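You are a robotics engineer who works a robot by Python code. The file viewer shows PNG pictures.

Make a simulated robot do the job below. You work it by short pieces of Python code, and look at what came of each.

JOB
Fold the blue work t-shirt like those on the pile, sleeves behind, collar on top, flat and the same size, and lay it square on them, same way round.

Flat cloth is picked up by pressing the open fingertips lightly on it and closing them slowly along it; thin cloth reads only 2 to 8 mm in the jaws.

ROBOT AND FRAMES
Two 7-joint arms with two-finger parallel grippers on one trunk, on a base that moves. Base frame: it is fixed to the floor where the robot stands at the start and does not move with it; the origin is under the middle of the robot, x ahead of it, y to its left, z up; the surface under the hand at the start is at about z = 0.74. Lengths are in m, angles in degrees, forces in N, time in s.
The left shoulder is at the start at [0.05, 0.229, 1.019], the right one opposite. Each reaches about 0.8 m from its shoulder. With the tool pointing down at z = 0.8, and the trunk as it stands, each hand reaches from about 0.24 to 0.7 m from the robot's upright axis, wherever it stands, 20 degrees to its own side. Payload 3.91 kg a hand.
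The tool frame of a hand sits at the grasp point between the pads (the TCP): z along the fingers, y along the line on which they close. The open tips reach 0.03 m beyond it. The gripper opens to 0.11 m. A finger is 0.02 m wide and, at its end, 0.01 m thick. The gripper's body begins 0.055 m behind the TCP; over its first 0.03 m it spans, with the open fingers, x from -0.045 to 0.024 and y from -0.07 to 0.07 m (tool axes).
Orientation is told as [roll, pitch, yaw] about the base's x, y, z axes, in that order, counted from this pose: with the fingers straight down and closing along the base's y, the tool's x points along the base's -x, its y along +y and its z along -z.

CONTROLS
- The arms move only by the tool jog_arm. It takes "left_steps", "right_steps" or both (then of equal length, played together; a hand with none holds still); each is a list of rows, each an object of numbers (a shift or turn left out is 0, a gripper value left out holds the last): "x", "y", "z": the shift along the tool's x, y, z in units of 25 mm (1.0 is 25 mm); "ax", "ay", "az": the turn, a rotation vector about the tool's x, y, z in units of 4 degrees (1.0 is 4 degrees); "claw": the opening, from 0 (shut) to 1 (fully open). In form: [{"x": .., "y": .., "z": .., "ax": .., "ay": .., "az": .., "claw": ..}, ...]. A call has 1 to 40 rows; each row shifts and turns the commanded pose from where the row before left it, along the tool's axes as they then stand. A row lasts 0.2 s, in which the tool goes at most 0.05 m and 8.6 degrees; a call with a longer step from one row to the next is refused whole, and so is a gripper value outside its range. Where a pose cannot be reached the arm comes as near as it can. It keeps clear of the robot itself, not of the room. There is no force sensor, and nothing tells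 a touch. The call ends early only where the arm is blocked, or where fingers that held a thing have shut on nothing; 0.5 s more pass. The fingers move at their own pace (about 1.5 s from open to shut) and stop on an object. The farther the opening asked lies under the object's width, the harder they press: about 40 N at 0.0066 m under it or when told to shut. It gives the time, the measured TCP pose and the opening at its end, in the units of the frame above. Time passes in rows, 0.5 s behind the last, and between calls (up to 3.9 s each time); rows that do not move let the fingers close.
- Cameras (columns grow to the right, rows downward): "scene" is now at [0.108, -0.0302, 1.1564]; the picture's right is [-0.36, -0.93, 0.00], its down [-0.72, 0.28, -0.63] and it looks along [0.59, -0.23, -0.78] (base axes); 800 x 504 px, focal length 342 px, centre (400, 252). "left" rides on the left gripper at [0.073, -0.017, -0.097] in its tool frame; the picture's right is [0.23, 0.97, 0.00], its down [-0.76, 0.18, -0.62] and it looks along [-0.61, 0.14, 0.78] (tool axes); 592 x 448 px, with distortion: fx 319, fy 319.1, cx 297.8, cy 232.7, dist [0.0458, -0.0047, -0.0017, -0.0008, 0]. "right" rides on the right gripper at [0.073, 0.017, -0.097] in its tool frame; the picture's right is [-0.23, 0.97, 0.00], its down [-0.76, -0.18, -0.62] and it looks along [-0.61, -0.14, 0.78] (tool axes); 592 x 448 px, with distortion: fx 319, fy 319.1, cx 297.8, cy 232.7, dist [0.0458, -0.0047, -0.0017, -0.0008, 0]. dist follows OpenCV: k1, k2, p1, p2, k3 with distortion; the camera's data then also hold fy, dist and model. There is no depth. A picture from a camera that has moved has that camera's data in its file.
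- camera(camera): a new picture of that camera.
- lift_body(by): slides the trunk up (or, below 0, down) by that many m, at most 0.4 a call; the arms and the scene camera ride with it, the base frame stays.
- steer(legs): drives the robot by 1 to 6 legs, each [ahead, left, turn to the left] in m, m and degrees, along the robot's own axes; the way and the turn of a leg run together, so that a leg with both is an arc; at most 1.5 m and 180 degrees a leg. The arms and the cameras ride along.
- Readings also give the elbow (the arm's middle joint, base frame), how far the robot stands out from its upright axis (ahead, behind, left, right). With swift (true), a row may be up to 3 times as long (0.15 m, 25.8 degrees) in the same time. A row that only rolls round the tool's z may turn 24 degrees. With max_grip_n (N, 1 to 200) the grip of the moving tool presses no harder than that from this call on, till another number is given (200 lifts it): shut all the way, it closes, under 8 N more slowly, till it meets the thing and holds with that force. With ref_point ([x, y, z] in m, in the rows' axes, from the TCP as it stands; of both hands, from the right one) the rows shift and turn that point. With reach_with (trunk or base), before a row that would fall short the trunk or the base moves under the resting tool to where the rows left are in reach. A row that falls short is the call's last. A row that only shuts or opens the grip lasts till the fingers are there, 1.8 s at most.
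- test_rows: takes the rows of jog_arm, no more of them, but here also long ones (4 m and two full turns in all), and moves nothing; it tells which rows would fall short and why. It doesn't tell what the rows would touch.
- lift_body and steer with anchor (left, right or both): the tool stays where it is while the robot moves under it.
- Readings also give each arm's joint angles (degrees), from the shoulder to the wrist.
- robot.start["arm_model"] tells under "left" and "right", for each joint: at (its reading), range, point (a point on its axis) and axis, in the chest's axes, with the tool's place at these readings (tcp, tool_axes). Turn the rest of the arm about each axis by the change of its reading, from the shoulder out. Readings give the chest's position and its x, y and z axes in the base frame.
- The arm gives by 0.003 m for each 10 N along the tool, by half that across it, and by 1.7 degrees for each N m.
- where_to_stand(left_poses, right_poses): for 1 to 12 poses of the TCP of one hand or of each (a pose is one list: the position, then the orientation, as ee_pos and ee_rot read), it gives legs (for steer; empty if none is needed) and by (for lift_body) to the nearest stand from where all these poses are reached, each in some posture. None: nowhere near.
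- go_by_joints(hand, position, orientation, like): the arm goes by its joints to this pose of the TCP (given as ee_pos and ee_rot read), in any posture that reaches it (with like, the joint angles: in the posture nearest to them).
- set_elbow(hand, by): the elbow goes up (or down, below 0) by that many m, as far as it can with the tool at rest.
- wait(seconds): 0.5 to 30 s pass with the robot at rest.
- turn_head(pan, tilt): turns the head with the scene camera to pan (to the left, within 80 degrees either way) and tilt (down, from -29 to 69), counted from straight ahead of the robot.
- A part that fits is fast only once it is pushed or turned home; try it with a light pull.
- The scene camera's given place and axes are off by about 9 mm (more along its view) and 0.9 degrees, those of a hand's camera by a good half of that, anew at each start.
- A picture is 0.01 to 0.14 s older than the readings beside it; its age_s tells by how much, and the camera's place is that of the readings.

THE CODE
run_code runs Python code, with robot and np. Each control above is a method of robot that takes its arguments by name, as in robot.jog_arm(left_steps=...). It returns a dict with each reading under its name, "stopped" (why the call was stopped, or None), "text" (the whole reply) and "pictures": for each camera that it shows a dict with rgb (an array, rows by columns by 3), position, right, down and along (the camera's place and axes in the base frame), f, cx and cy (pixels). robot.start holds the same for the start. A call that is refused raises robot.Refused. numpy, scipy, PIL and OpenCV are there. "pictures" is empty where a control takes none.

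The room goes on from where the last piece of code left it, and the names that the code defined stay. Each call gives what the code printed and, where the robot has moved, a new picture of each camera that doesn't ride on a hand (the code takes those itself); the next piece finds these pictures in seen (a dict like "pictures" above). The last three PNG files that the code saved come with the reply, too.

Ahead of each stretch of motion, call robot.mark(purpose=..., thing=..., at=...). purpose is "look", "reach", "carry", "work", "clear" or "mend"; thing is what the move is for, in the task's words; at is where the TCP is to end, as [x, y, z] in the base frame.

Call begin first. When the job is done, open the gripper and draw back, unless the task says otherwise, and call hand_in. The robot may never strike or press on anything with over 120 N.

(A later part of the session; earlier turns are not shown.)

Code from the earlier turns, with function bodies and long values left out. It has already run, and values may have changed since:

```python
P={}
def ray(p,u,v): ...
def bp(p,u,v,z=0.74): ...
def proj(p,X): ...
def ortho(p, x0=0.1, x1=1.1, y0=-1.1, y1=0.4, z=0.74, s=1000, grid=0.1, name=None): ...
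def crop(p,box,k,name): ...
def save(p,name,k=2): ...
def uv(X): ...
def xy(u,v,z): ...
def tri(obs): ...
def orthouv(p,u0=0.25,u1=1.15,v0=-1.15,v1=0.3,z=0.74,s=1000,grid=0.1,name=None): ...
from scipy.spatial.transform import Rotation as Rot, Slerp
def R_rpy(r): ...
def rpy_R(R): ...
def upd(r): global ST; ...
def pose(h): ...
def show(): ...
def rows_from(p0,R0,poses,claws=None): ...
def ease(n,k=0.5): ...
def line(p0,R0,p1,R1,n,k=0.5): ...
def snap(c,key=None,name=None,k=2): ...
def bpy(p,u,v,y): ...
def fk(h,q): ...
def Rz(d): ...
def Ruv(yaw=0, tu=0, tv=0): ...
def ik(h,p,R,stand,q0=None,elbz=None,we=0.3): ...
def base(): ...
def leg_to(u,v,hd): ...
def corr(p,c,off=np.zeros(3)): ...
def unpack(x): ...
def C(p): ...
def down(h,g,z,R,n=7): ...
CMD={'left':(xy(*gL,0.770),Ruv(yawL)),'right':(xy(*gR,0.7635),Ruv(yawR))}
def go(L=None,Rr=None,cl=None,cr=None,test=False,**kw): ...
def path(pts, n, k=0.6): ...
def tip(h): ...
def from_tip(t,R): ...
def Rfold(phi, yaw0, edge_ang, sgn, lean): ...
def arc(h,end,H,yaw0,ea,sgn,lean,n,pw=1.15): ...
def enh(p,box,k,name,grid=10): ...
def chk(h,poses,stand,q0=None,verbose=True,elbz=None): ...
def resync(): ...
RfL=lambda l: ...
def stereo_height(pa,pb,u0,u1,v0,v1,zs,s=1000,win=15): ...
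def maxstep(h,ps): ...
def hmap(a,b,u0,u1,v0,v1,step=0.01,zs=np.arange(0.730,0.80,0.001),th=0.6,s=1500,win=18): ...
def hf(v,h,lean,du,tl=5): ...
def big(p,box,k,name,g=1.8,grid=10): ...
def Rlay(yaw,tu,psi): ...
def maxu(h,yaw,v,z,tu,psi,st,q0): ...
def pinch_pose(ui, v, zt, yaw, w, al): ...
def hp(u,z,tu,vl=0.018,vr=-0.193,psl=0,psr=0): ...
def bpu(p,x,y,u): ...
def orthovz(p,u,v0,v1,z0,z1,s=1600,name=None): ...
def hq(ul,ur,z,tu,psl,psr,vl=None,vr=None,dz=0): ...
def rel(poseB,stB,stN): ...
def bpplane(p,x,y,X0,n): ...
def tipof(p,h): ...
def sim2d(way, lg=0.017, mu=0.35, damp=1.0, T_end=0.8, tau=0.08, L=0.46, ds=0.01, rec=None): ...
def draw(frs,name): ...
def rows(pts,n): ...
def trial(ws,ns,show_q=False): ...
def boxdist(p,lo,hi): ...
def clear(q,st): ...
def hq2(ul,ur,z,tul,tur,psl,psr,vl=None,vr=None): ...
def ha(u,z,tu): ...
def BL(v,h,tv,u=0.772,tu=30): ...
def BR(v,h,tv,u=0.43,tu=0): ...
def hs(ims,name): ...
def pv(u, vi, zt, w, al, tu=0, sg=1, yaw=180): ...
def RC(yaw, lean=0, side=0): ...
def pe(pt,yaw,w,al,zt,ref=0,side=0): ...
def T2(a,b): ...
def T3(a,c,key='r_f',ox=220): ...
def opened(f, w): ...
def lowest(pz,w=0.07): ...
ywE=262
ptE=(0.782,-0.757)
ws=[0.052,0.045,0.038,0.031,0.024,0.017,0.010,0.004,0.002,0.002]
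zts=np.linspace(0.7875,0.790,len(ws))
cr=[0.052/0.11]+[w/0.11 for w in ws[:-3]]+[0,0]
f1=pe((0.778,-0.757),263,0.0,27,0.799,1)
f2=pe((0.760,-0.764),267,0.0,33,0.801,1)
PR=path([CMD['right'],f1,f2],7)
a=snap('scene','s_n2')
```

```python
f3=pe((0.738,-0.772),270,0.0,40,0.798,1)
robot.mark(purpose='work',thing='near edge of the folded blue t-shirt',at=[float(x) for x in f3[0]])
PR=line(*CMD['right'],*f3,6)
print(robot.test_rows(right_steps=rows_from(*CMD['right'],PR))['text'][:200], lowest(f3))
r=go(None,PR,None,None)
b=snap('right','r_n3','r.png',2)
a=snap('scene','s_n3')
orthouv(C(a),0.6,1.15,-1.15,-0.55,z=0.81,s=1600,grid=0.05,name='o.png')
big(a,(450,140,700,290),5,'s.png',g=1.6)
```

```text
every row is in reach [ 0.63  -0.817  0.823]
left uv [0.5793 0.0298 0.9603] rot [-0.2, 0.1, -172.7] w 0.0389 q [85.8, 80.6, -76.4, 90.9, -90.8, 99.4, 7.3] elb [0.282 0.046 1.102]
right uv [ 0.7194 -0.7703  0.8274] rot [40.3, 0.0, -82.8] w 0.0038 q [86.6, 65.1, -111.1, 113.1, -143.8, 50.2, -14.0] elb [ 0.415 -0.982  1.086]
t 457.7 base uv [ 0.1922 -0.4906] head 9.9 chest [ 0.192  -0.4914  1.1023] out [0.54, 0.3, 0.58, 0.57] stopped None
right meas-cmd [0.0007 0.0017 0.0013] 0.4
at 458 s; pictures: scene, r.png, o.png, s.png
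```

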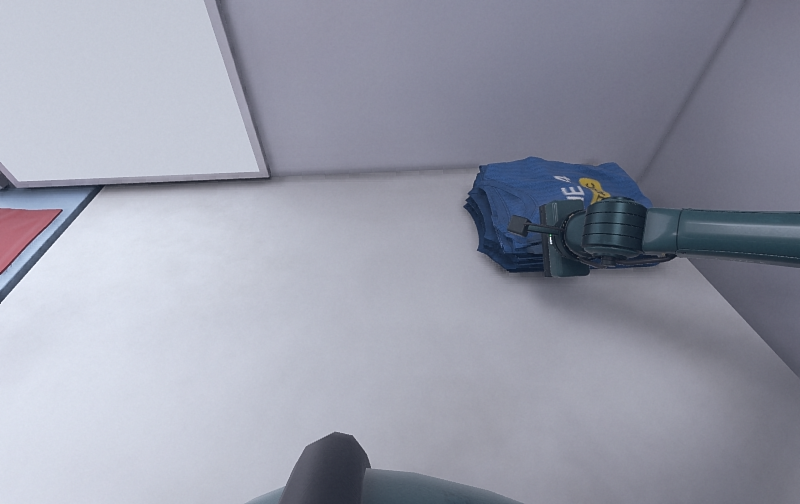

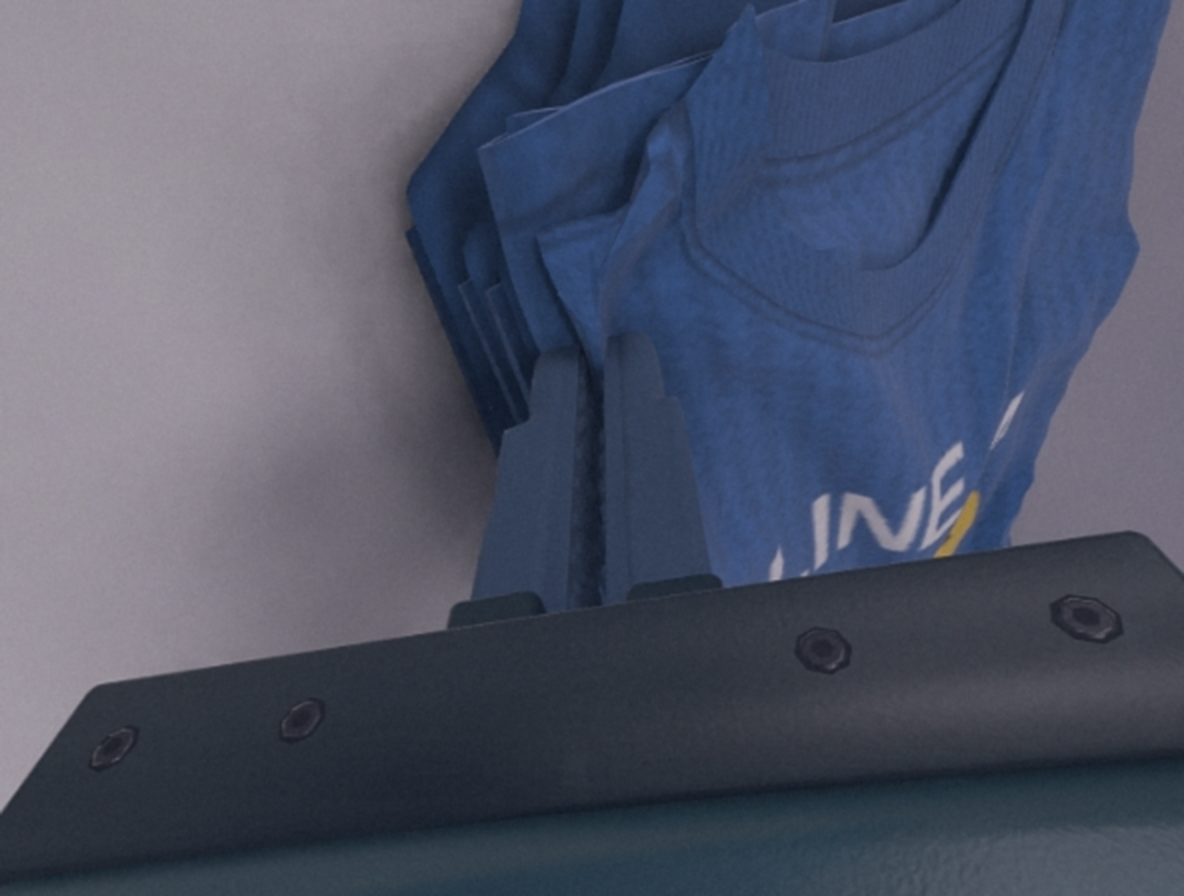

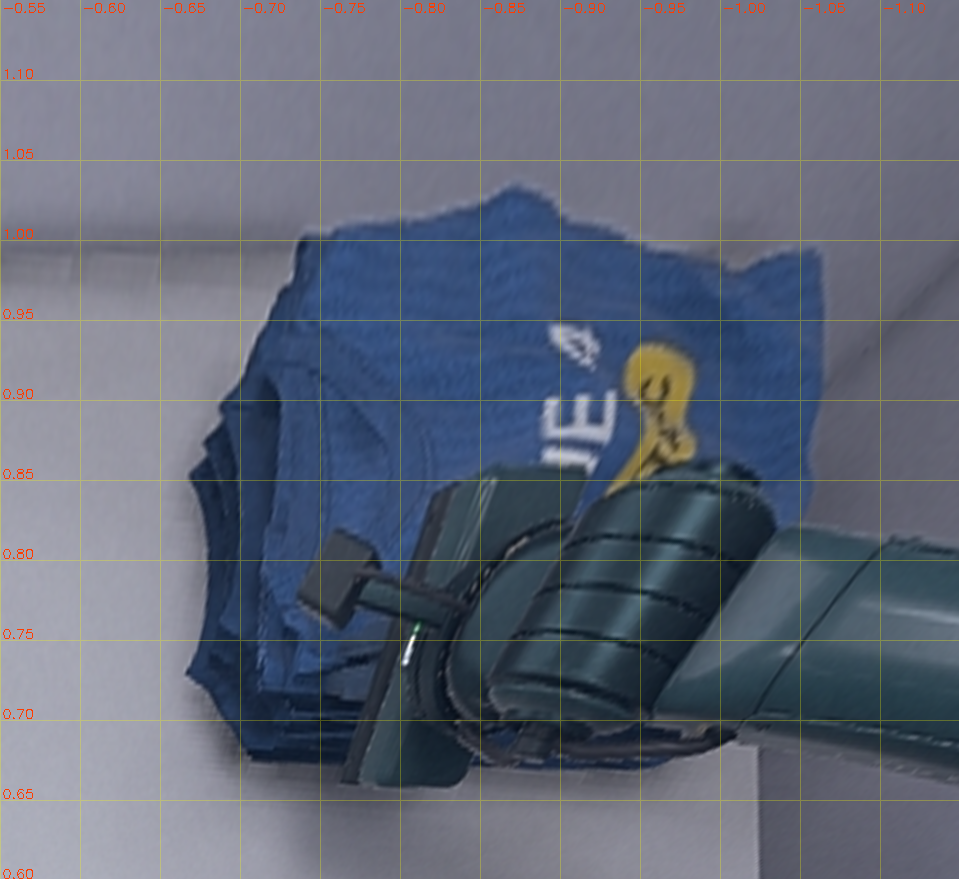

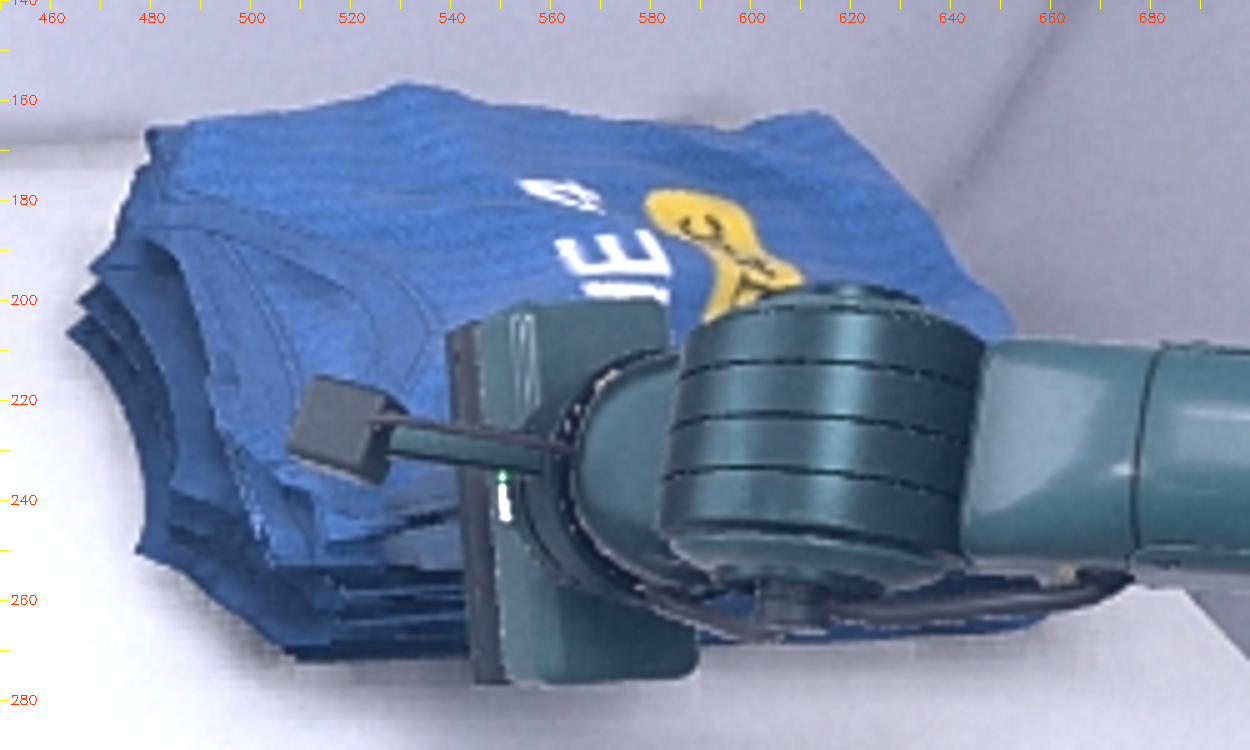

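```python
b=P['r_n3']; a=P['s_n3']
for nm,px,z in [('hem corner',(479/2,148/2),0.80),('top shoulder',(538/2,238/2),0.812),('pile shoulder top',(487/2,290/2),0.785),('pile 2',(458/2,285/2),0.775),('neck tip',(750/2,8/2),0.812)]:
    print(nm,uv(bp(C(b),*px,z)).round(3) if True else '')
orthouv(C(b),0.68,1.02,-0.95,-0.62,z=0.80,s=2600,grid=0.05,name='o.png')
```

```text
hem corner [ 0.728 -0.719  0.8  ]
top shoulder [ 0.727 -0.733  0.812]
pile shoulder top [ 0.727 -0.748  0.785]
pile 2 [ 0.725 -0.748  0.775]
neck tip [ 0.787 -0.713  0.812]
at 458 s; pictures: o.png
```

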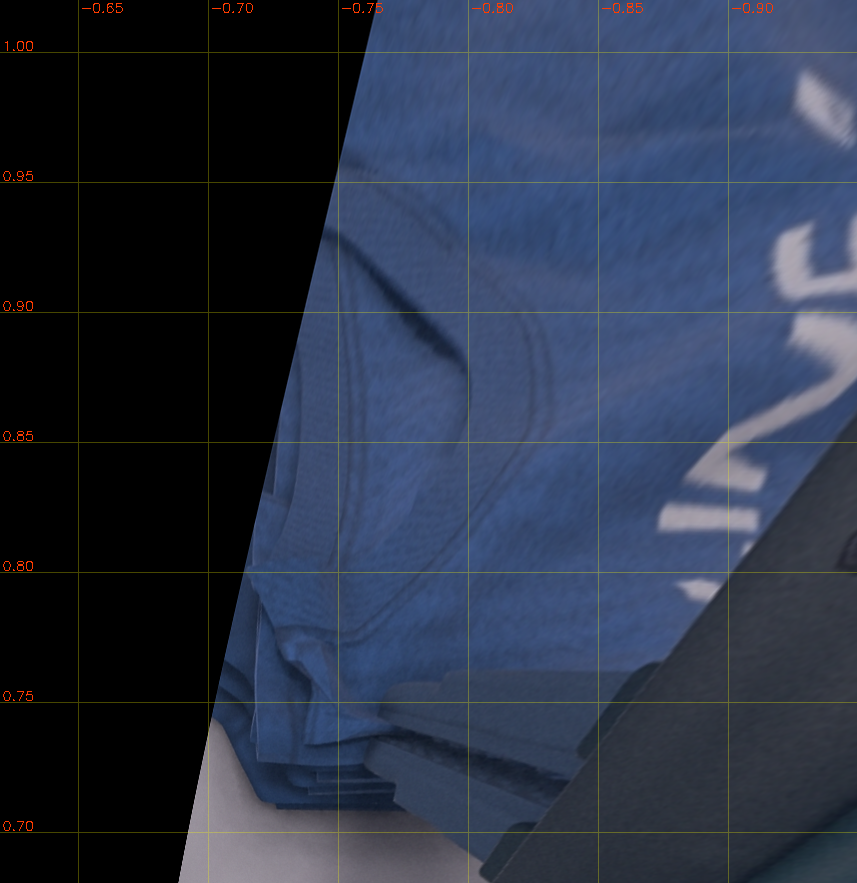

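```python
f=CMD['right']; fo=opened(f,0.02)
robot.mark(purpose='clear',thing='blue t-shirt',at=[float(x) for x in pe((0.76,-0.84),270,0.03,30,0.93)[0]])
r=go(None,[opened(f,0.006),opened(f,0.014),fo,fo],None,[0.014/0.11,0.022/0.11,0.022/0.11,0.022/0.11])
g1=(fo[0]+xy(-0.02,0,0.006),fo[1]); g2=(fo[0]+xy(-0.035,-0.005,0.04),fo[1]); g3=pe((0.76,-0.84),270,0.03,30,0.93)
PR=path([CMD['right'],g1,g2,g3],12)
print(robot.test_rows(right_steps=rows_from(*CMD['right'],PR))['text'][:200],maxstep('right',PR))
r=go(None,PR,None,None)
b=snap('right','r_n4','r.png',2)
a=snap('scene','s_n4')
orthouv(C(b),0.66,1.08,-1.12,-0.62,z=0.81,s=2000,grid=0.05,name='o.png')
big(a,(450,140,700,290),5,'s.png',g=1.6)
```

```text
left uv [0.5794 0.0298 0.9603] rot [-0.2, 0.1, -172.8] w 0.0389 q [85.8, 80.6, -76.4, 90.9, -90.8, 99.4, 7.3] elb [0.282 0.046 1.102]
right uv [ 0.7265 -0.7705  0.8332] rot [39.7, 0.1, -82.8] w 0.0219 q [87.6, 64.4, -110.7, 111.8, -140.9, 50.3, -16.1] elb [ 0.419 -0.98   1.089]
t 459.2 base uv [ 0.1922 -0.4906] head 9.9 chest [ 0.1921 -0.4914  1.1022] out [0.56, 0.3, 0.58, 0.57] stopped None
right meas-cmd [0.0001 0.0015 0.0006] 0.4
every row is in reach (np.float64(0.0205), np.float64(1.6))
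left uv [0.5793 0.0297 0.9602] rot [-0.2, 0.1, -172.8] w 0.0389 q [86.2, 80.5, -76.1, 90.8, -90.7, 100.1, 7.3] elb [0.284 0.046 1.098]
right uv [ 0.7452 -0.8395  0.9672] rot [29.8, 0.1, -82.9] w 0.0219 q [107.6, 69.3, -105.5, 101.6, -101.7, 65.5, -51.6] elb [ 0.393 -0.993  1.131]
t 462.7 base uv [ 0.1922 -0.4906] head 9.9 chest [ 0.1919 -0.4915  1.0974] out [0.57, 0.3, 0.58, 0.58] stopped None
right meas-cmd [ 0.0002  0.0005 -0.0003] 0.2
at 463 s; pictures: scene, r.png, o.png, s.png
```

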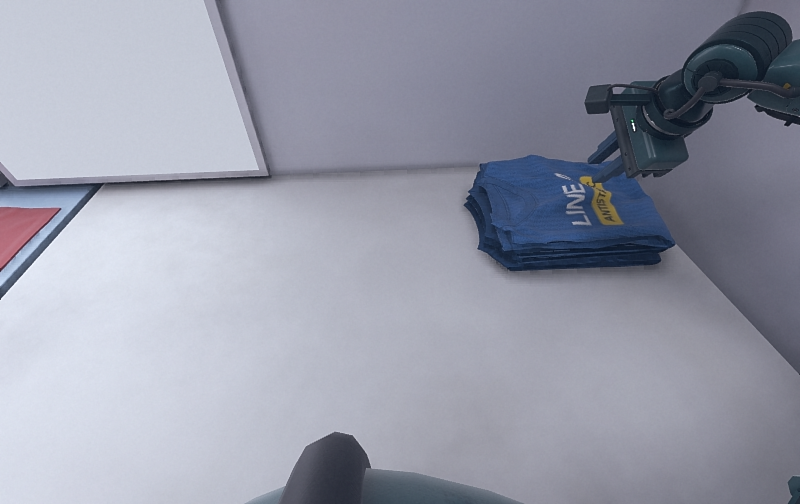

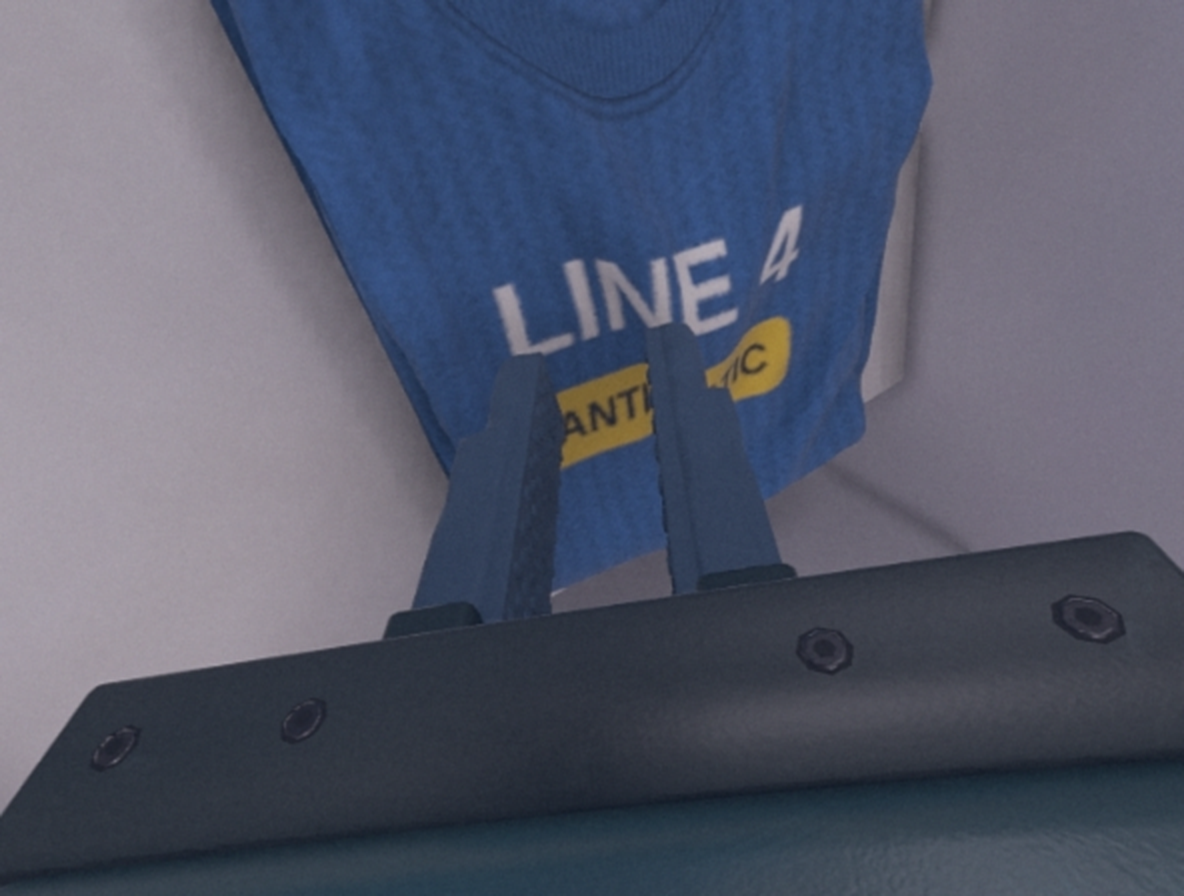

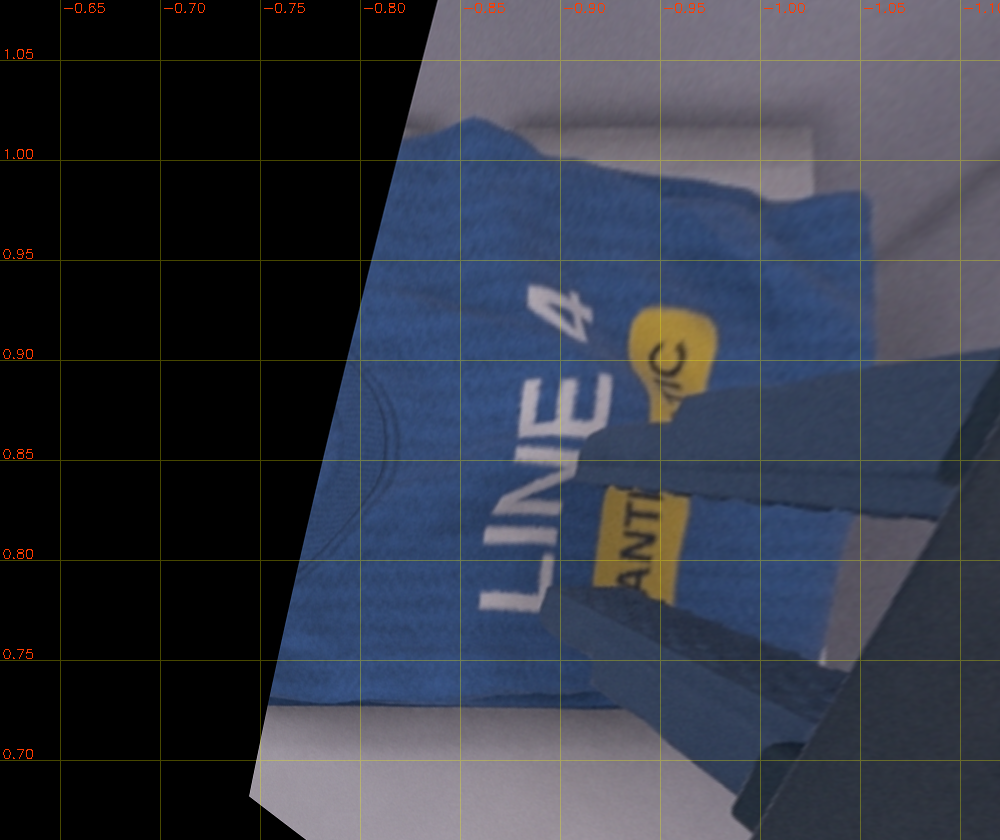

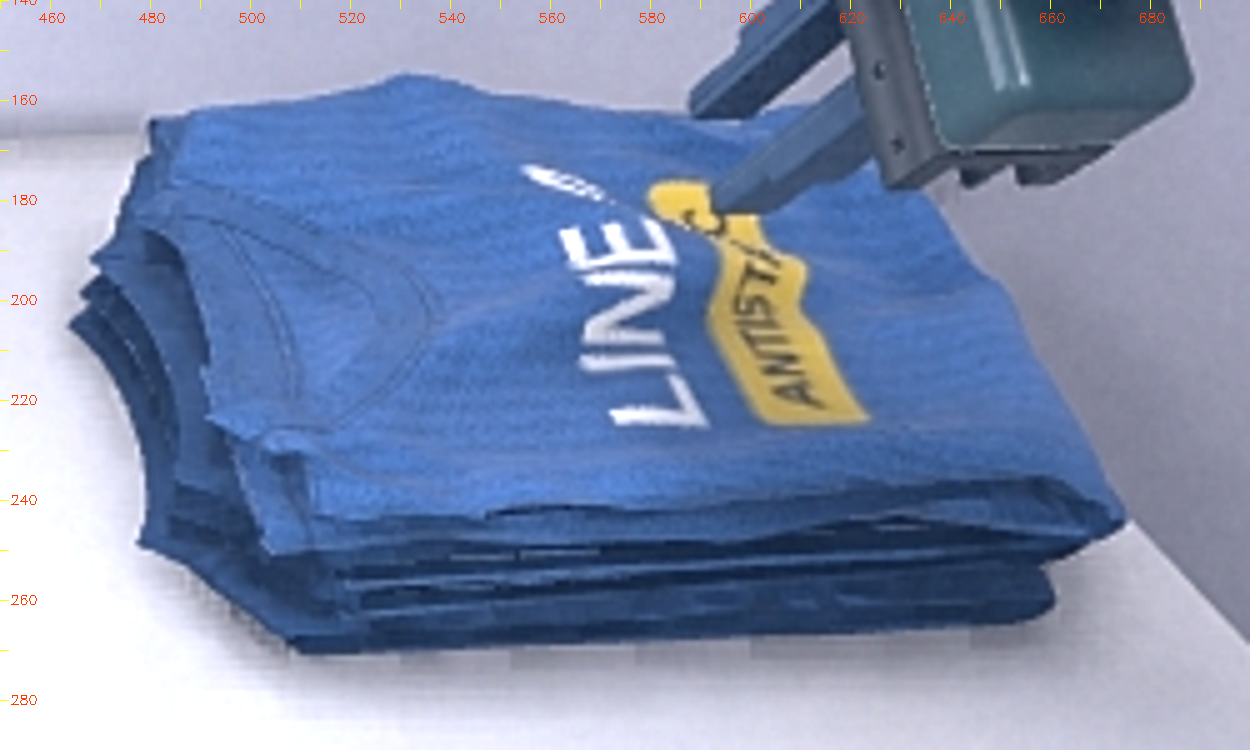

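```python
hmap(P['s_n4'],P['r_n4'],0.72,1.03,-1.07,-0.74,step=0.015,zs=np.arange(0.785,0.86,0.001),th=0.45)
print([k for k in P.keys()][-40:])
```

```text
-0.75 -0.77 -0.78 -0.80 -0.81 -0.83 -0.84 -0.86 -0.87 -0.89 -0.90 -0.92 -0.93 -0.95 -0.96 -0.97 -0.99 -1.00 -1.02 -1.03 -1.05 -1.06
1.02     .     .     .     .     .   103    86    54     .    79     .     .     .    54     .     .     .     .    77     .   102     .
1.00     .     .     .     .     .   116   100   101    50     .     .    67     .    56    78    78     .     .    50     .     .     .
0.99     .     .     .     .     .     .   103   103     .    97    94    93    89    84    82    82     .     .    68     .     .     .
0.97     .     .     .     .     .     .   105   102   101    97    96    92    87    83    84    82    50     .     .     .    65     .
0.96     .     .     .     .     .    94    95    99   102   100    98     .     .     .     .     .     .     .    64     .     .    97
0.94     .     .     .     .     .    91    97   100     .    95    92    91     .     .    85     .     .     .     .    62    62     .
0.93     .     .     .     .     .    89    94    99    98    97    93    90    86    88   102     .     .     .     .     .     .     .
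0.91     .     .     .     .     .    89    88    97    99    96   111    90    87    88   116     .    88     .   116     .    55    58
0.90     .     .     .     .    79    82    92    57    98    96    95    93    87     .     .     .    81     .     .     .     .     .
0.88     .     .     .     .    80    80    82    85    93    96    97     .    50     .     .    58     .    71     .     .     .     .
0.87     .     .     .     .    80    80    80    83    94    98   100    98    52     .   100   115   111     .     .     .     .     .
0.85     .     .     .     .    81    80     .    95    93    95    96   101     .     .     .   116     .     .     .     .     .     .
0.84     .     .     .     .    82     .     .    94    93    95    58     .     .     .     .     .     .    79    81     .     .     .
0.82     .     .     .    72    86    88    91    78    77    77    77    79    77    75   113     .     .     .     .    76     .     .
0.81     .     .     .    85    82    59    79    77    76    77    77    79    75    88    86    75    98    64    65     .    55     .
0.80     .     .    81    78    77    77    76    77    77    78    78    79    75    89    81    76    79    83    52    51    50     .
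0.78     .     .    79    76    76    76    76    78    78    76    81     .    95    79    90     .     .     .     .     .     .     .
0.77     .     .    66    77    77    76    76    78    77    76     .    92     .    58    92     .     .     .     .    52     .    74
0.75     .     .     .     .    88    88    87     .     .     .     .     .     .     .     .     .     .    84     .    52     .     .
0.74     .    51    52    81    82   120    76    56    74    52    52    54    52     .     .     .     .     .     .     .     .     .
0.72     .   115   114    81    82    54    76    76    75    76    74    54    54    54     .     .     .     .     .    56     .     .
['l_v', 's_w', 'r_w', 'l_w', 'r_x', 'r_y', 'l_y', 's_z', 'r_z', 'l_z', 's_A', 'l_A', 'l_B', 'l_C', 's_C', 'r_D', 's_D', 'r_E', 'r_F', 's_F', 'r_G', 's_G', 'r_H', 's_H', 'r_I', 's_I', 'r_J', 's_J', 'r_K', 's_K', 'r_L', 's_L', 'r_M', 's_M', 'r_N', 's_N', 'r_O', 'r_n0', 's_n2', 's_n3']
at 463 s; pictures: none, as the robot has not moved
```

```python
st=(0.192,-0.4906,2.9,1.098)
def pat(u,v,zt,yaw,lean):
    # both fingertips level; fingers lean toward tool +x... (lean>0: camera side up)
    R=RC(yaw,0,lean)
    return from_tip((u,v,zt+0.009*abs(np.sin(np.radians(lean)))),R)
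for yaw,lean in [(180,35),(165,35),(195,35),(210,30),(180,25)]:
    print(yaw,lean, uv(RC(yaw,0,lean)[:,2]).round(2))
    ps=[pat(0.86,-0.895,0.83,yaw,lean),pat(0.86,-0.895,0.805,yaw,lean),pat(0.92,-0.875,0.805,yaw,lean),pat(0.975,-0.865,0.805,yaw,lean),pat(0.975,-0.92,0.805,yaw,lean)]
    w,q=chk('right',ps,st); print(clear(q,st),lowest(ps[-1]))
```

```text
180 35 [ 0.57 -0.   -0.82]
right [ 0.843 -0.895  0.86 ] [  87.   58. -102.   71. -100.   43.   24.] 0.0 0.0 [ 0.45 -0.96  1.09]
right [ 0.843 -0.895  0.835] [  85.   57. -103.   70. -101.   40.   24.] 0.0 0.0 [ 0.45 -0.95  1.08]
right [ 0.903 -0.875  0.835] [ 82.  42. -98.  48. -93.  41.  13.] 0.0 0.0 [ 0.5  -0.9   1.06]
right [ 0.958 -0.865  0.835] [ 79.  20. -89.   8. -80.  44. -14.] 0.0079 1.5 [ 0.55 -0.79  1.04]
right [ 0.958 -0.92   0.835] [ 79.  25. -87.   8. -78.  43. -20.] 0.0186 3.5 [ 0.54 -0.81  1.04]
(np.float64(0.169), np.float64(0.258)) [ 0.889 -0.85   0.854]
165 35 [ 0.55 -0.15 -0.82]
right [ 0.843 -0.891  0.86 ] [  85.   55.  -99.   74. -115.   51.   48.] 0.0 0.0 [ 0.46 -0.95  1.08]
right [ 0.843 -0.891  0.835] [  83.   54.  -99.   72. -116.   48.   49.] 0.0 0.0 [ 0.46 -0.95  1.07]
right [ 0.903 -0.871  0.835] [  81.   40.  -96.   50. -109.   47.   39.] 0.0 0.0 [ 0.51 -0.89  1.06]
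right [ 0.958 -0.861  0.835] [ 79.  17. -88.   8. -97.  44.  11.] 0.0061 1.1 [ 0.55 -0.77  1.04]
right [ 0.958 -0.916  0.835] [ 79.  22. -86.   8. -94.  42.   4.] 0.015 2.7 [ 0.55 -0.8   1.04]
(np.float64(0.171), np.float64(0.26)) [ 0.91  -0.83   0.854]
195 35 [ 0.55  0.15 -0.82]
right [ 0.843 -0.899  0.86 ] [  87.   58. -101.   65.  -81.   42.   -7.] 0.0 0.0 [ 0.45 -0.96  1.08]
right [ 0.843 -0.899  0.835] [  84.   57. -101.   64.  -81.   39.   -8.] 0.0 0.0 [ 0.45 -0.96  1.07]
right [ 0.903 -0.879  0.835] [ 81.  41. -96.  40. -74.  43. -20.] 0.0 0.0 [ 0.51 -0.89  1.06]
right [ 0.958 -0.869  0.835] [ 79.  23. -93.   8. -64.  46. -37.] 0.016 3.2 [ 0.55 -0.8   1.04]
right [ 0.958 -0.924  0.835] [ 79.  27. -91.   8. -62.  45. -42.] 0.0277 5.5 [ 0.54 -0.83  1.04]
(np.float64(0.168), np.float64(0.256)) [ 0.874 -0.875  0.854]
210 30 [ 0.43  0.25 -0.87]
right [ 0.847 -0.902  0.86 ] [ 84.  53. -94.  52. -70.  55. -35.] 0.0 0.0 [ 0.47 -0.94  1.07]
right [ 0.847 -0.902  0.835] [ 81.  51. -94.  50. -69.  52. -37.] 0.0 0.0 [ 0.47 -0.94  1.06]
right [ 0.907 -0.882  0.835] [ 80.  27. -88.   8. -64.  60. -55.] 0.0036 0.9 [ 0.54 -0.82  1.05]
right [ 0.962 -0.872  0.835] [ 80.  24. -88.   8. -66.  53. -51.] 0.0334 7.4 [ 0.55 -0.81  1.05]
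right [ 0.962 -0.928  0.835] [ 79.  28. -87.   8. -65.  52. -56.] 0.0451 9.9 [ 0.54 -0.83  1.05]
(np.float64(0.168), np.float64(0.255)) [ 0.869 -0.9    0.861]
180 25 [ 0.42 -0.   -0.91]
right [ 0.847 -0.895  0.861] [  89.   51. -103.   60.  -90.   54.   14.] 0.0 0.0 [ 0.47 -0.93  1.09]
right [ 0.847 -0.895  0.836] [  87.   50. -103.   59.  -90.   51.   14.] 0.0 0.0 [ 0.48 -0.93  1.08]
right [ 0.907 -0.875  0.836] [ 83.  32. -97.  28. -82.  54.  -1.] 0.0 0.0 [ 0.53 -0.85  1.06]
right [ 0.962 -0.865  0.836] [ 81.  20. -95.   8. -79.  51. -11.] 0.0258 5.5 [ 0.55 -0.79  1.05]
right [ 0.962 -0.92   0.836] [ 81.  24. -94.   8. -77.  49. -16.] 0.0354 7.4 [ 0.55 -0.81  1.05]
(np.float64(0.171), np.float64(0.259)) [ 0.898 -0.85   0.867]
at 463 s; pictures: none, as the robot has not moved
```

```python
ps=[pat(0.975,-0.865,0.808,160,45),pat(0.975,-0.91,0.808,160,45)]
chk('right',ps,st); print(lowest(ps[0]))
a1=pat(0.862,-0.895,0.865,170,35); a2=pat(0.865,-0.895,0.809,170,35)
m=(CMD['right'][0]*0.35+a1[0]*0.65+np.array([0,0,0.02]),Slerp([0,1],Rot.from_matrix(np.array([CMD['right'][1],a1[1]])))(0.75).as_matrix())
PR=path([CMD['right'],m,a1],15,k=0.3)+line(*a1,*a2,6)
print(robot.test_rows(right_steps=rows_from(*CMD['right'],PR))['text'][:300],maxstep('right',PR))
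print([lowest(p)[2] for p in PR])
chk('right',PR[::3],st)
```

```text
right [ 0.955 -0.858  0.836] [  80.   28.  -98.   32. -116.   38.   46.] 0.0 0.0 [ 0.54 -0.83  1.04]
right [ 0.955 -0.903  0.836] [  78.   27.  -93.   23. -108.   35.   32.] 0.0 0.0 [ 0.54 -0.83  1.04]
[ 0.913 -0.768  0.843]
every row is in reach (np.float64(0.0118), np.float64(8.8))
[np.float64(0.977), np.float64(0.974), np.float64(0.97), np.float64(0.966), np.float64(0.962), np.float64(0.957), np.float64(0.954), np.float64(0.951), np.float64(0.948), np.float64(0.945), np.float64(0.94), np.float64(0.934), np.float64(0.927), np.float64(0.92), np.float64(0.914), np.float64(0.907), np.float64(0.898), np.float64(0.886), np.float64(0.874), np.float64(0.865), np.float64(0.858)]
right [ 0.75  -0.843  0.967] [ 107.   69. -105.  101. -102.   65.  -47.] 0.0 0.0 [ 0.39 -0.99  1.13]
right [ 0.768 -0.852  0.963] [ 105.   68. -105.   97. -103.   62.  -27.] 0.0 0.0 [ 0.4  -0.99  1.13]
right [ 0.79  -0.864  0.953] [ 102.   65. -104.   92. -105.   59.   -3.] 0.0 0.0 [ 0.41 -0.98  1.12]
right [ 0.814 -0.876  0.938] [  99.   62. -103.   85. -107.   57.   20.] 0.0 0.0 [ 0.43 -0.97  1.12]
right [ 0.834 -0.886  0.912] [  95.   59. -103.   78. -108.   53.   33.] 0.0 0.0 [ 0.44 -0.96  1.11]
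right [ 0.845 -0.892  0.888] [  91.   56. -103.   74. -108.   50.   40.] 0.0 0.0 [ 0.45 -0.95  1.1 ]
right [ 0.847 -0.892  0.855] [  88.   55. -103.   72. -109.   46.   41.] 0.0 0.0 [ 0.46 -0.95  1.09]
at 463 s; pictures: scene
```

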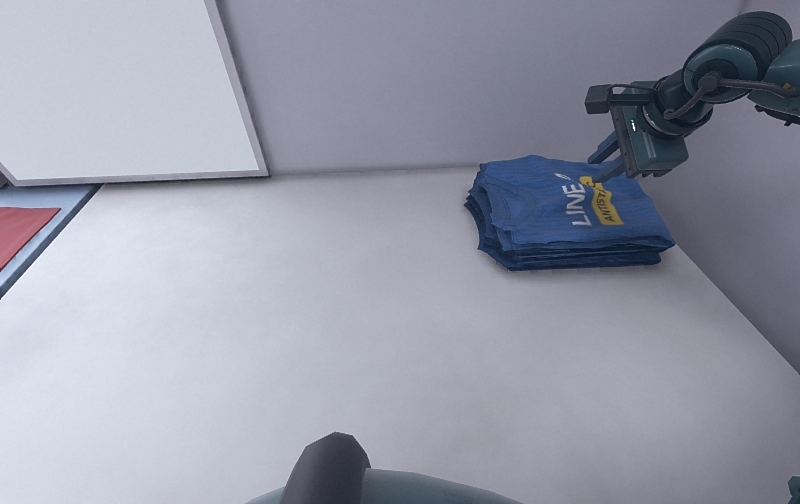

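```python
robot.mark(purpose='reach',thing='hump in the folded blue t-shirt',at=[float(x) for x in a1[0]])
PR=path([CMD['right'],m,a1],17,k=0.3)
print(maxstep('right',PR))
r=go(None,PR,None,0.04/0.11)
b=snap('right','r_n5','r.png',2)
a=snap('scene','s_n5')
orthouv(C(b),0.66,1.08,-1.12,-0.62,z=0.82,s=2000,grid=0.05,name='o.png')
hmap(P['r_n4'],P['r_n5'],0.80,1.03,-1.07,-0.77,step=0.015,zs=np.arange(0.785,0.86,0.001),th=0.45)
```

```text
(np.float64(0.0105), np.float64(7.8))
left uv [0.5794 0.0298 0.9602] rot [-0.2, 0.1, -172.8] w 0.0389 q [86.2, 80.5, -76.1, 90.8, -90.7, 100.1, 7.3] elb [0.284 0.046 1.098]
right uv [ 0.8446 -0.8906  0.8938] rot [-0.1, 35.0, 177.0] w 0.04 q [91.4, 57.0, -101.3, 74.7, -108.2, 51.3, 39.6] elb [ 0.453 -0.956  1.098]
t 466.7 base uv [ 0.1922 -0.4906] head 9.9 chest [ 0.1919 -0.4915  1.0978] out [0.66, 0.3, 0.58, 0.54] stopped None
right meas-cmd [-0.0005  0.0014 -0.0009] 0.1
     -0.78 -0.80 -0.81 -0.83 -0.84 -0.86 -0.87 -0.89 -0.90 -0.92 -0.93 -0.95 -0.96 -0.98 -0.99 -1.00 -1.02 -1.03 -1.05 -1.06
1.02     .     .     .     .     .     .     .     .     .     .     .     .     .     .     .     .     .     .     .     .
1.00     .     .     .     .     .     .     .     .     .     .     .     .     .     .     .     .     .     .     .     .
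0.99     .     .     .     .     .     .     .     .     .     .     .     .     .     .     .     .     .     .     .     .
0.97     .     .     .     .    95     .   109   119     .     .     .    54     .     .     .     .     .     .     .     .
0.96     .     .     .    87    91    98    97    90     .     .     .     .     .     .     .     .     .     .     .     .
0.94     .     .     .    86    91    97    95    90    87    87    86     .     .     .     .     .     .     .     .     .
0.93     .     .     .    85    90    95    95    92    87    85    85    84    82   111     .     .     .     .     .     .
0.91     .     .    83    88    90    93    95    93    89    85    82    84    82    81    81     .     .     .     .     .
0.90     .     .    76    78     .     .    94    93    91     .    80    77    79    82    78    77    56     .     .     .
0.88     .     .    78     .     .     .    91    94    95    95    85     .     .    78    80     .     .     .     .     .
0.87     .     .    79     .     .     .    90    94    96    96    91     .     .     .     .     .     .     .     .     .
0.85     .     .     .     .     .   110    91    93    95    97     .     .     .     .     .    71     .     .     .     .
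0.84    90     .     .     .     .    93    93    92    77     .     .     .     .    82    87    60     .     .     .     .
0.82     .     .     .     .     .    78    76    75    76     .     .    74    77    76    77    78    78     .     .     .
0.81     .     .     .     .     .    76    74    75    76    58     .    74    78    76     .     .     .     .     .     .
at 467 s; pictures: scene, r.png, o.png
```

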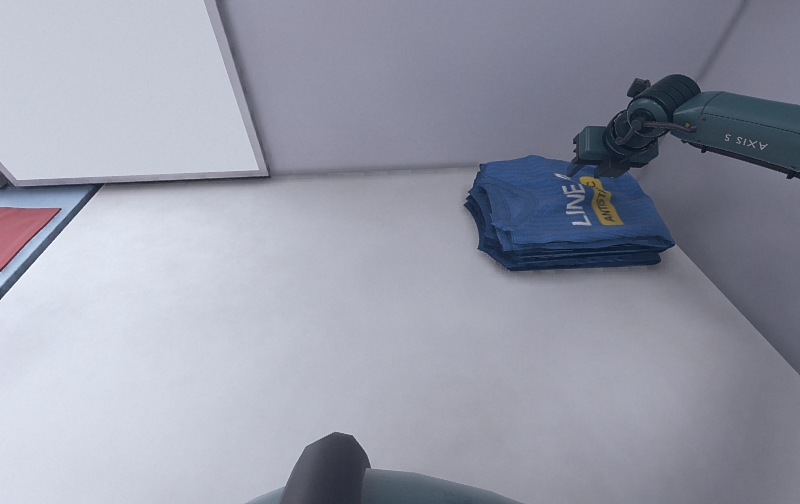

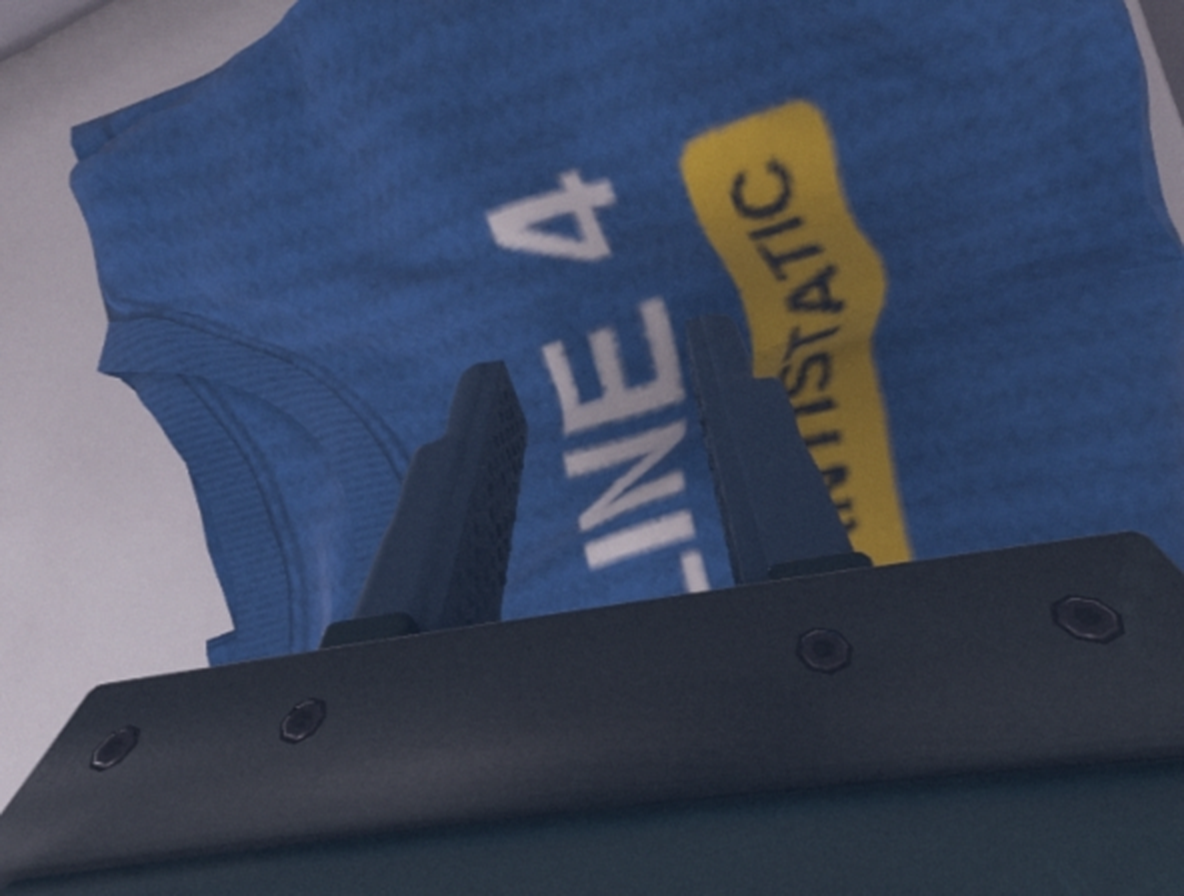

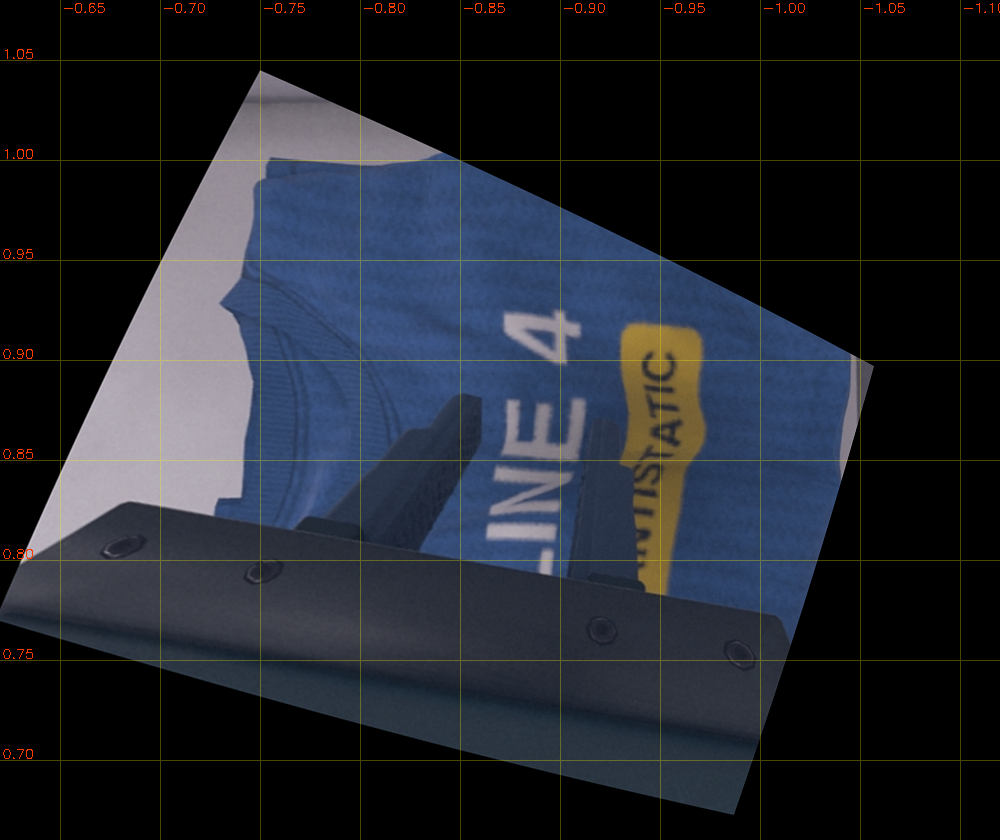

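```python
a2=pat(0.862,-0.902,0.808,170,35)
robot.mark(purpose='work',thing='hump in the folded blue t-shirt',at=[float(x) for x in a2[0]])
r=go(None,line(*CMD['right'],*a2,7),None,None)
b=snap('right','r_n6','r.png',2)
a=snap('scene','s_n6')
big(a,(450,140,700,290),5,'s.png',g=1.6)
```

```text
left uv [0.5793 0.0298 0.9602] rot [-0.2, 0.1, -172.7] w 0.0389 q [86.2, 80.5, -76.1, 90.8, -90.7, 100.1, 7.3] elb [0.284 0.046 1.098]
right uv [ 0.845  -0.8984  0.8377] rot [-0.1, 35.0, 177.1] w 0.04 q [86.5, 55.3, -104.7, 70.8, -109.1, 43.4, 40.8] elb [ 0.458 -0.951  1.081]
t 468.4 base uv [ 0.1922 -0.4906] head 9.9 chest [ 0.1918 -0.4914  1.0978] out [0.66, 0.3, 0.58, 0.54] stopped None
right meas-cmd [-0.      0.0006 -0.    ] 0.2
at 470 s; pictures: scene, r.png, s.png
```

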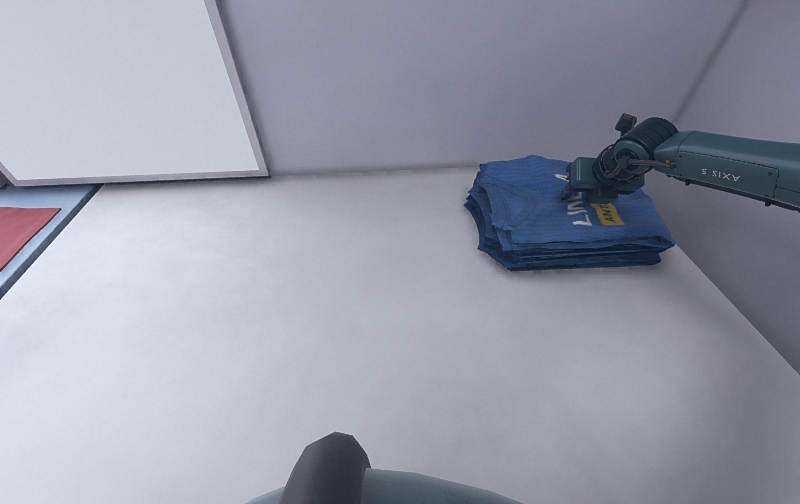

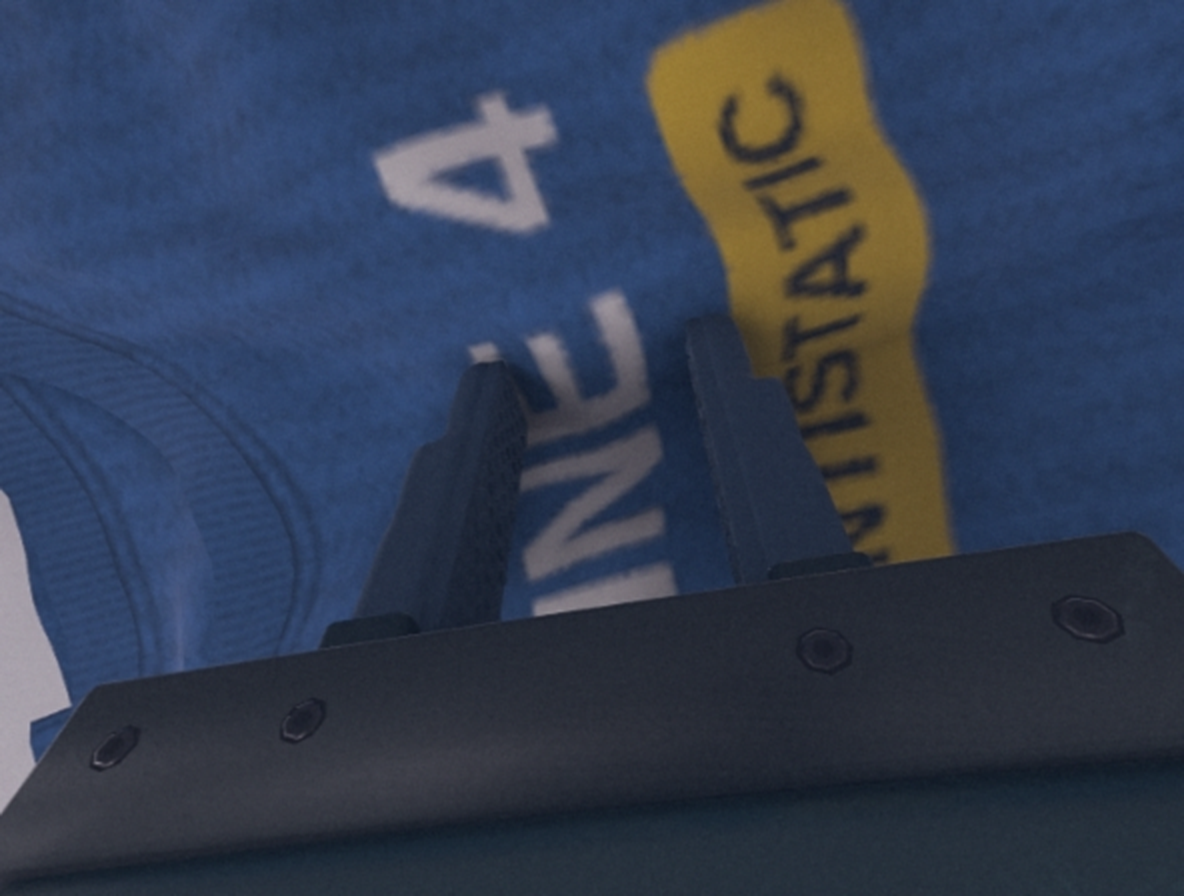

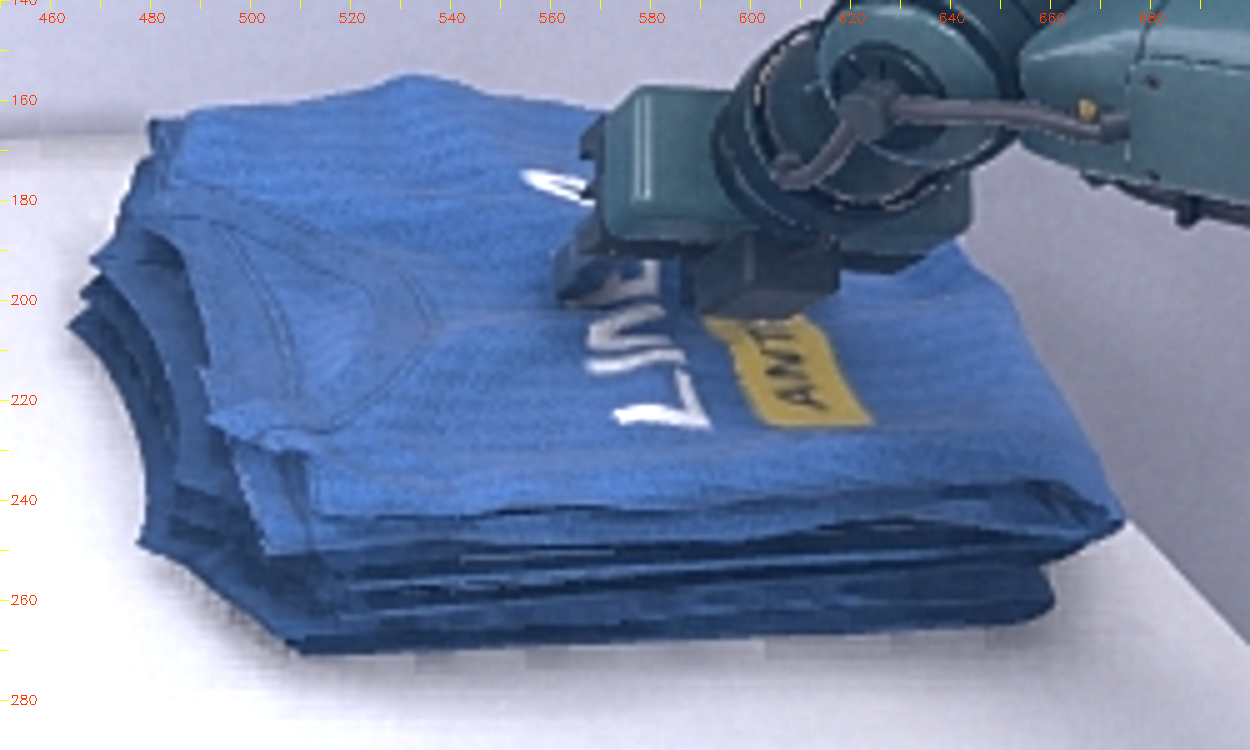

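```python
a3=pat(0.862,-0.902,0.802,170,35)
r=go(None,line(*CMD['right'],*a3,2),None,None)
a4=pat(0.866,-0.90,0.835,170,35); a5=pat(0.915,-0.872,0.862,168,38)
robot.mark(purpose='work',thing='hump in the folded blue t-shirt',at=[float(x) for x in a5[0]])
r=go(None,path([CMD['right'],a4,a5],8),None,0.025/0.11)
b=snap('right','r_n7','r.png',2)
a=snap('scene','s_n7')
big(a,(450,140,700,290),5,'s.png',g=1.6)
hmap(P['s_n7'],P['r_n7'],0.80,1.03,-1.07,-0.74,step=0.015,zs=np.arange(0.785,0.86,0.001),th=0.45)
```

```text
left uv [0.5791 0.03   0.9603] rot [-0.2, 0.1, -172.8] w 0.0389 q [86.2, 80.5, -76.1, 90.8, -90.7, 100.1, 7.3] elb [0.284 0.046 1.098]
right uv [ 0.845  -0.8978  0.8331] rot [-0.1, 35.2, 177.0] w 0.04 q [85.8, 55.1, -104.7, 70.5, -109.5, 42.7, 41.2] elb [ 0.46  -0.95   1.079]
t 474.3 base uv [ 0.1922 -0.4906] head 9.9 chest [ 0.1916 -0.4913  1.0978] out [0.66, 0.3, 0.58, 0.54] stopped None
right meas-cmd [-0.0001  0.0012  0.0014] 0.2
left uv [0.5793 0.0297 0.9603] rot [-0.2, 0.1, -172.8] w 0.0389 q [86.2, 80.5, -76.1, 90.8, -90.7, 100.1, 7.3] elb [0.284 0.046 1.098]
right uv [ 0.897  -0.8671  0.891 ] rot [-0.2, 37.9, 174.9] w 0.0262 q [89.5, 45.9, -101.1, 60.8, -108.4, 48.2, 40.5] elb [ 0.495 -0.914  1.092]
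t 476.6 base uv [ 0.1922 -0.4906] head 9.9 chest [ 0.1919 -0.4916  1.0977] out [0.72, 0.3, 0.58, 0.5] stopped None
right meas-cmd [ 0.0001  0.0011 -0.0002] 0.2
     -0.75 -0.77 -0.78 -0.80 -0.81 -0.83 -0.84 -0.86 -0.87 -0.89 -0.90 -0.92 -0.93 -0.95 -0.96 -0.97 -0.99 -1.00 -1.02 -1.03 -1.05 -1.06
1.02    68    78    79    80    83    85    60    60     .     .    91    94     .     .     .     .     .     .     .     .     .     .
1.00     .    76    78    80    83    87    97    99    95     .    63     .    77    58     .    68     .     .     .     .     .     .
0.99    85     .    78     .     .    51    92    98    93     .     .     .   100    61    60    59     .     .     .     .     .     .
0.97     .     .     .    88    65    65    52    53    89   118     .   124     .     .    82     .   114    73     .     .     .     .
0.96     .     .    61    88    89    75    53    98     .     .    54    78    78     .     .     .   116     .     .     .     .     .
0.94    77    91     .     .     .    56    51    97     .     .    97    88     .     .     .     .   116     .     .     .     .     .
0.93     .     .     .    70    85     .     .     .    97    97     .    87     .    84    82     .     .     .     .     .     .     .
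0.91     .     .     .    75     .   119     .     .    98     .     .     .   101    83    81    58     .     .     .     .     .     .
0.90     .     .     .     .     .     .     .    50     .     .    93     .    85     .    88    89     .     .     .     .     .     .
0.88     .     .     .     .     .     .     .     .     .     .     .     .     .     .     .    83     .     .     .     .     .     .
0.87     .   103     .     .     .     .    67     .     .     .   100    99    94     .     .    84     .     .     .     .     .     .
0.85     .     .     .     .     .    78    66   124     .     .   103     .     .     .     .    92     .     .     .     .     .     .
0.84     .     .     .     .     .     .     .     .     .     .     .     .     .     .    78     .     .     .     .     .     .     .
0.82     .    81     .     .     .     .     .     .     .     .     .     .     .     .    64     .     .     .     .     .     .     .
0.81    60     .     .     .   110   112     .     .   119     .     .     .     .     .     .     .     .     .     .     .     .     .
at 477 s; pictures: scene, r.png, s.png
```

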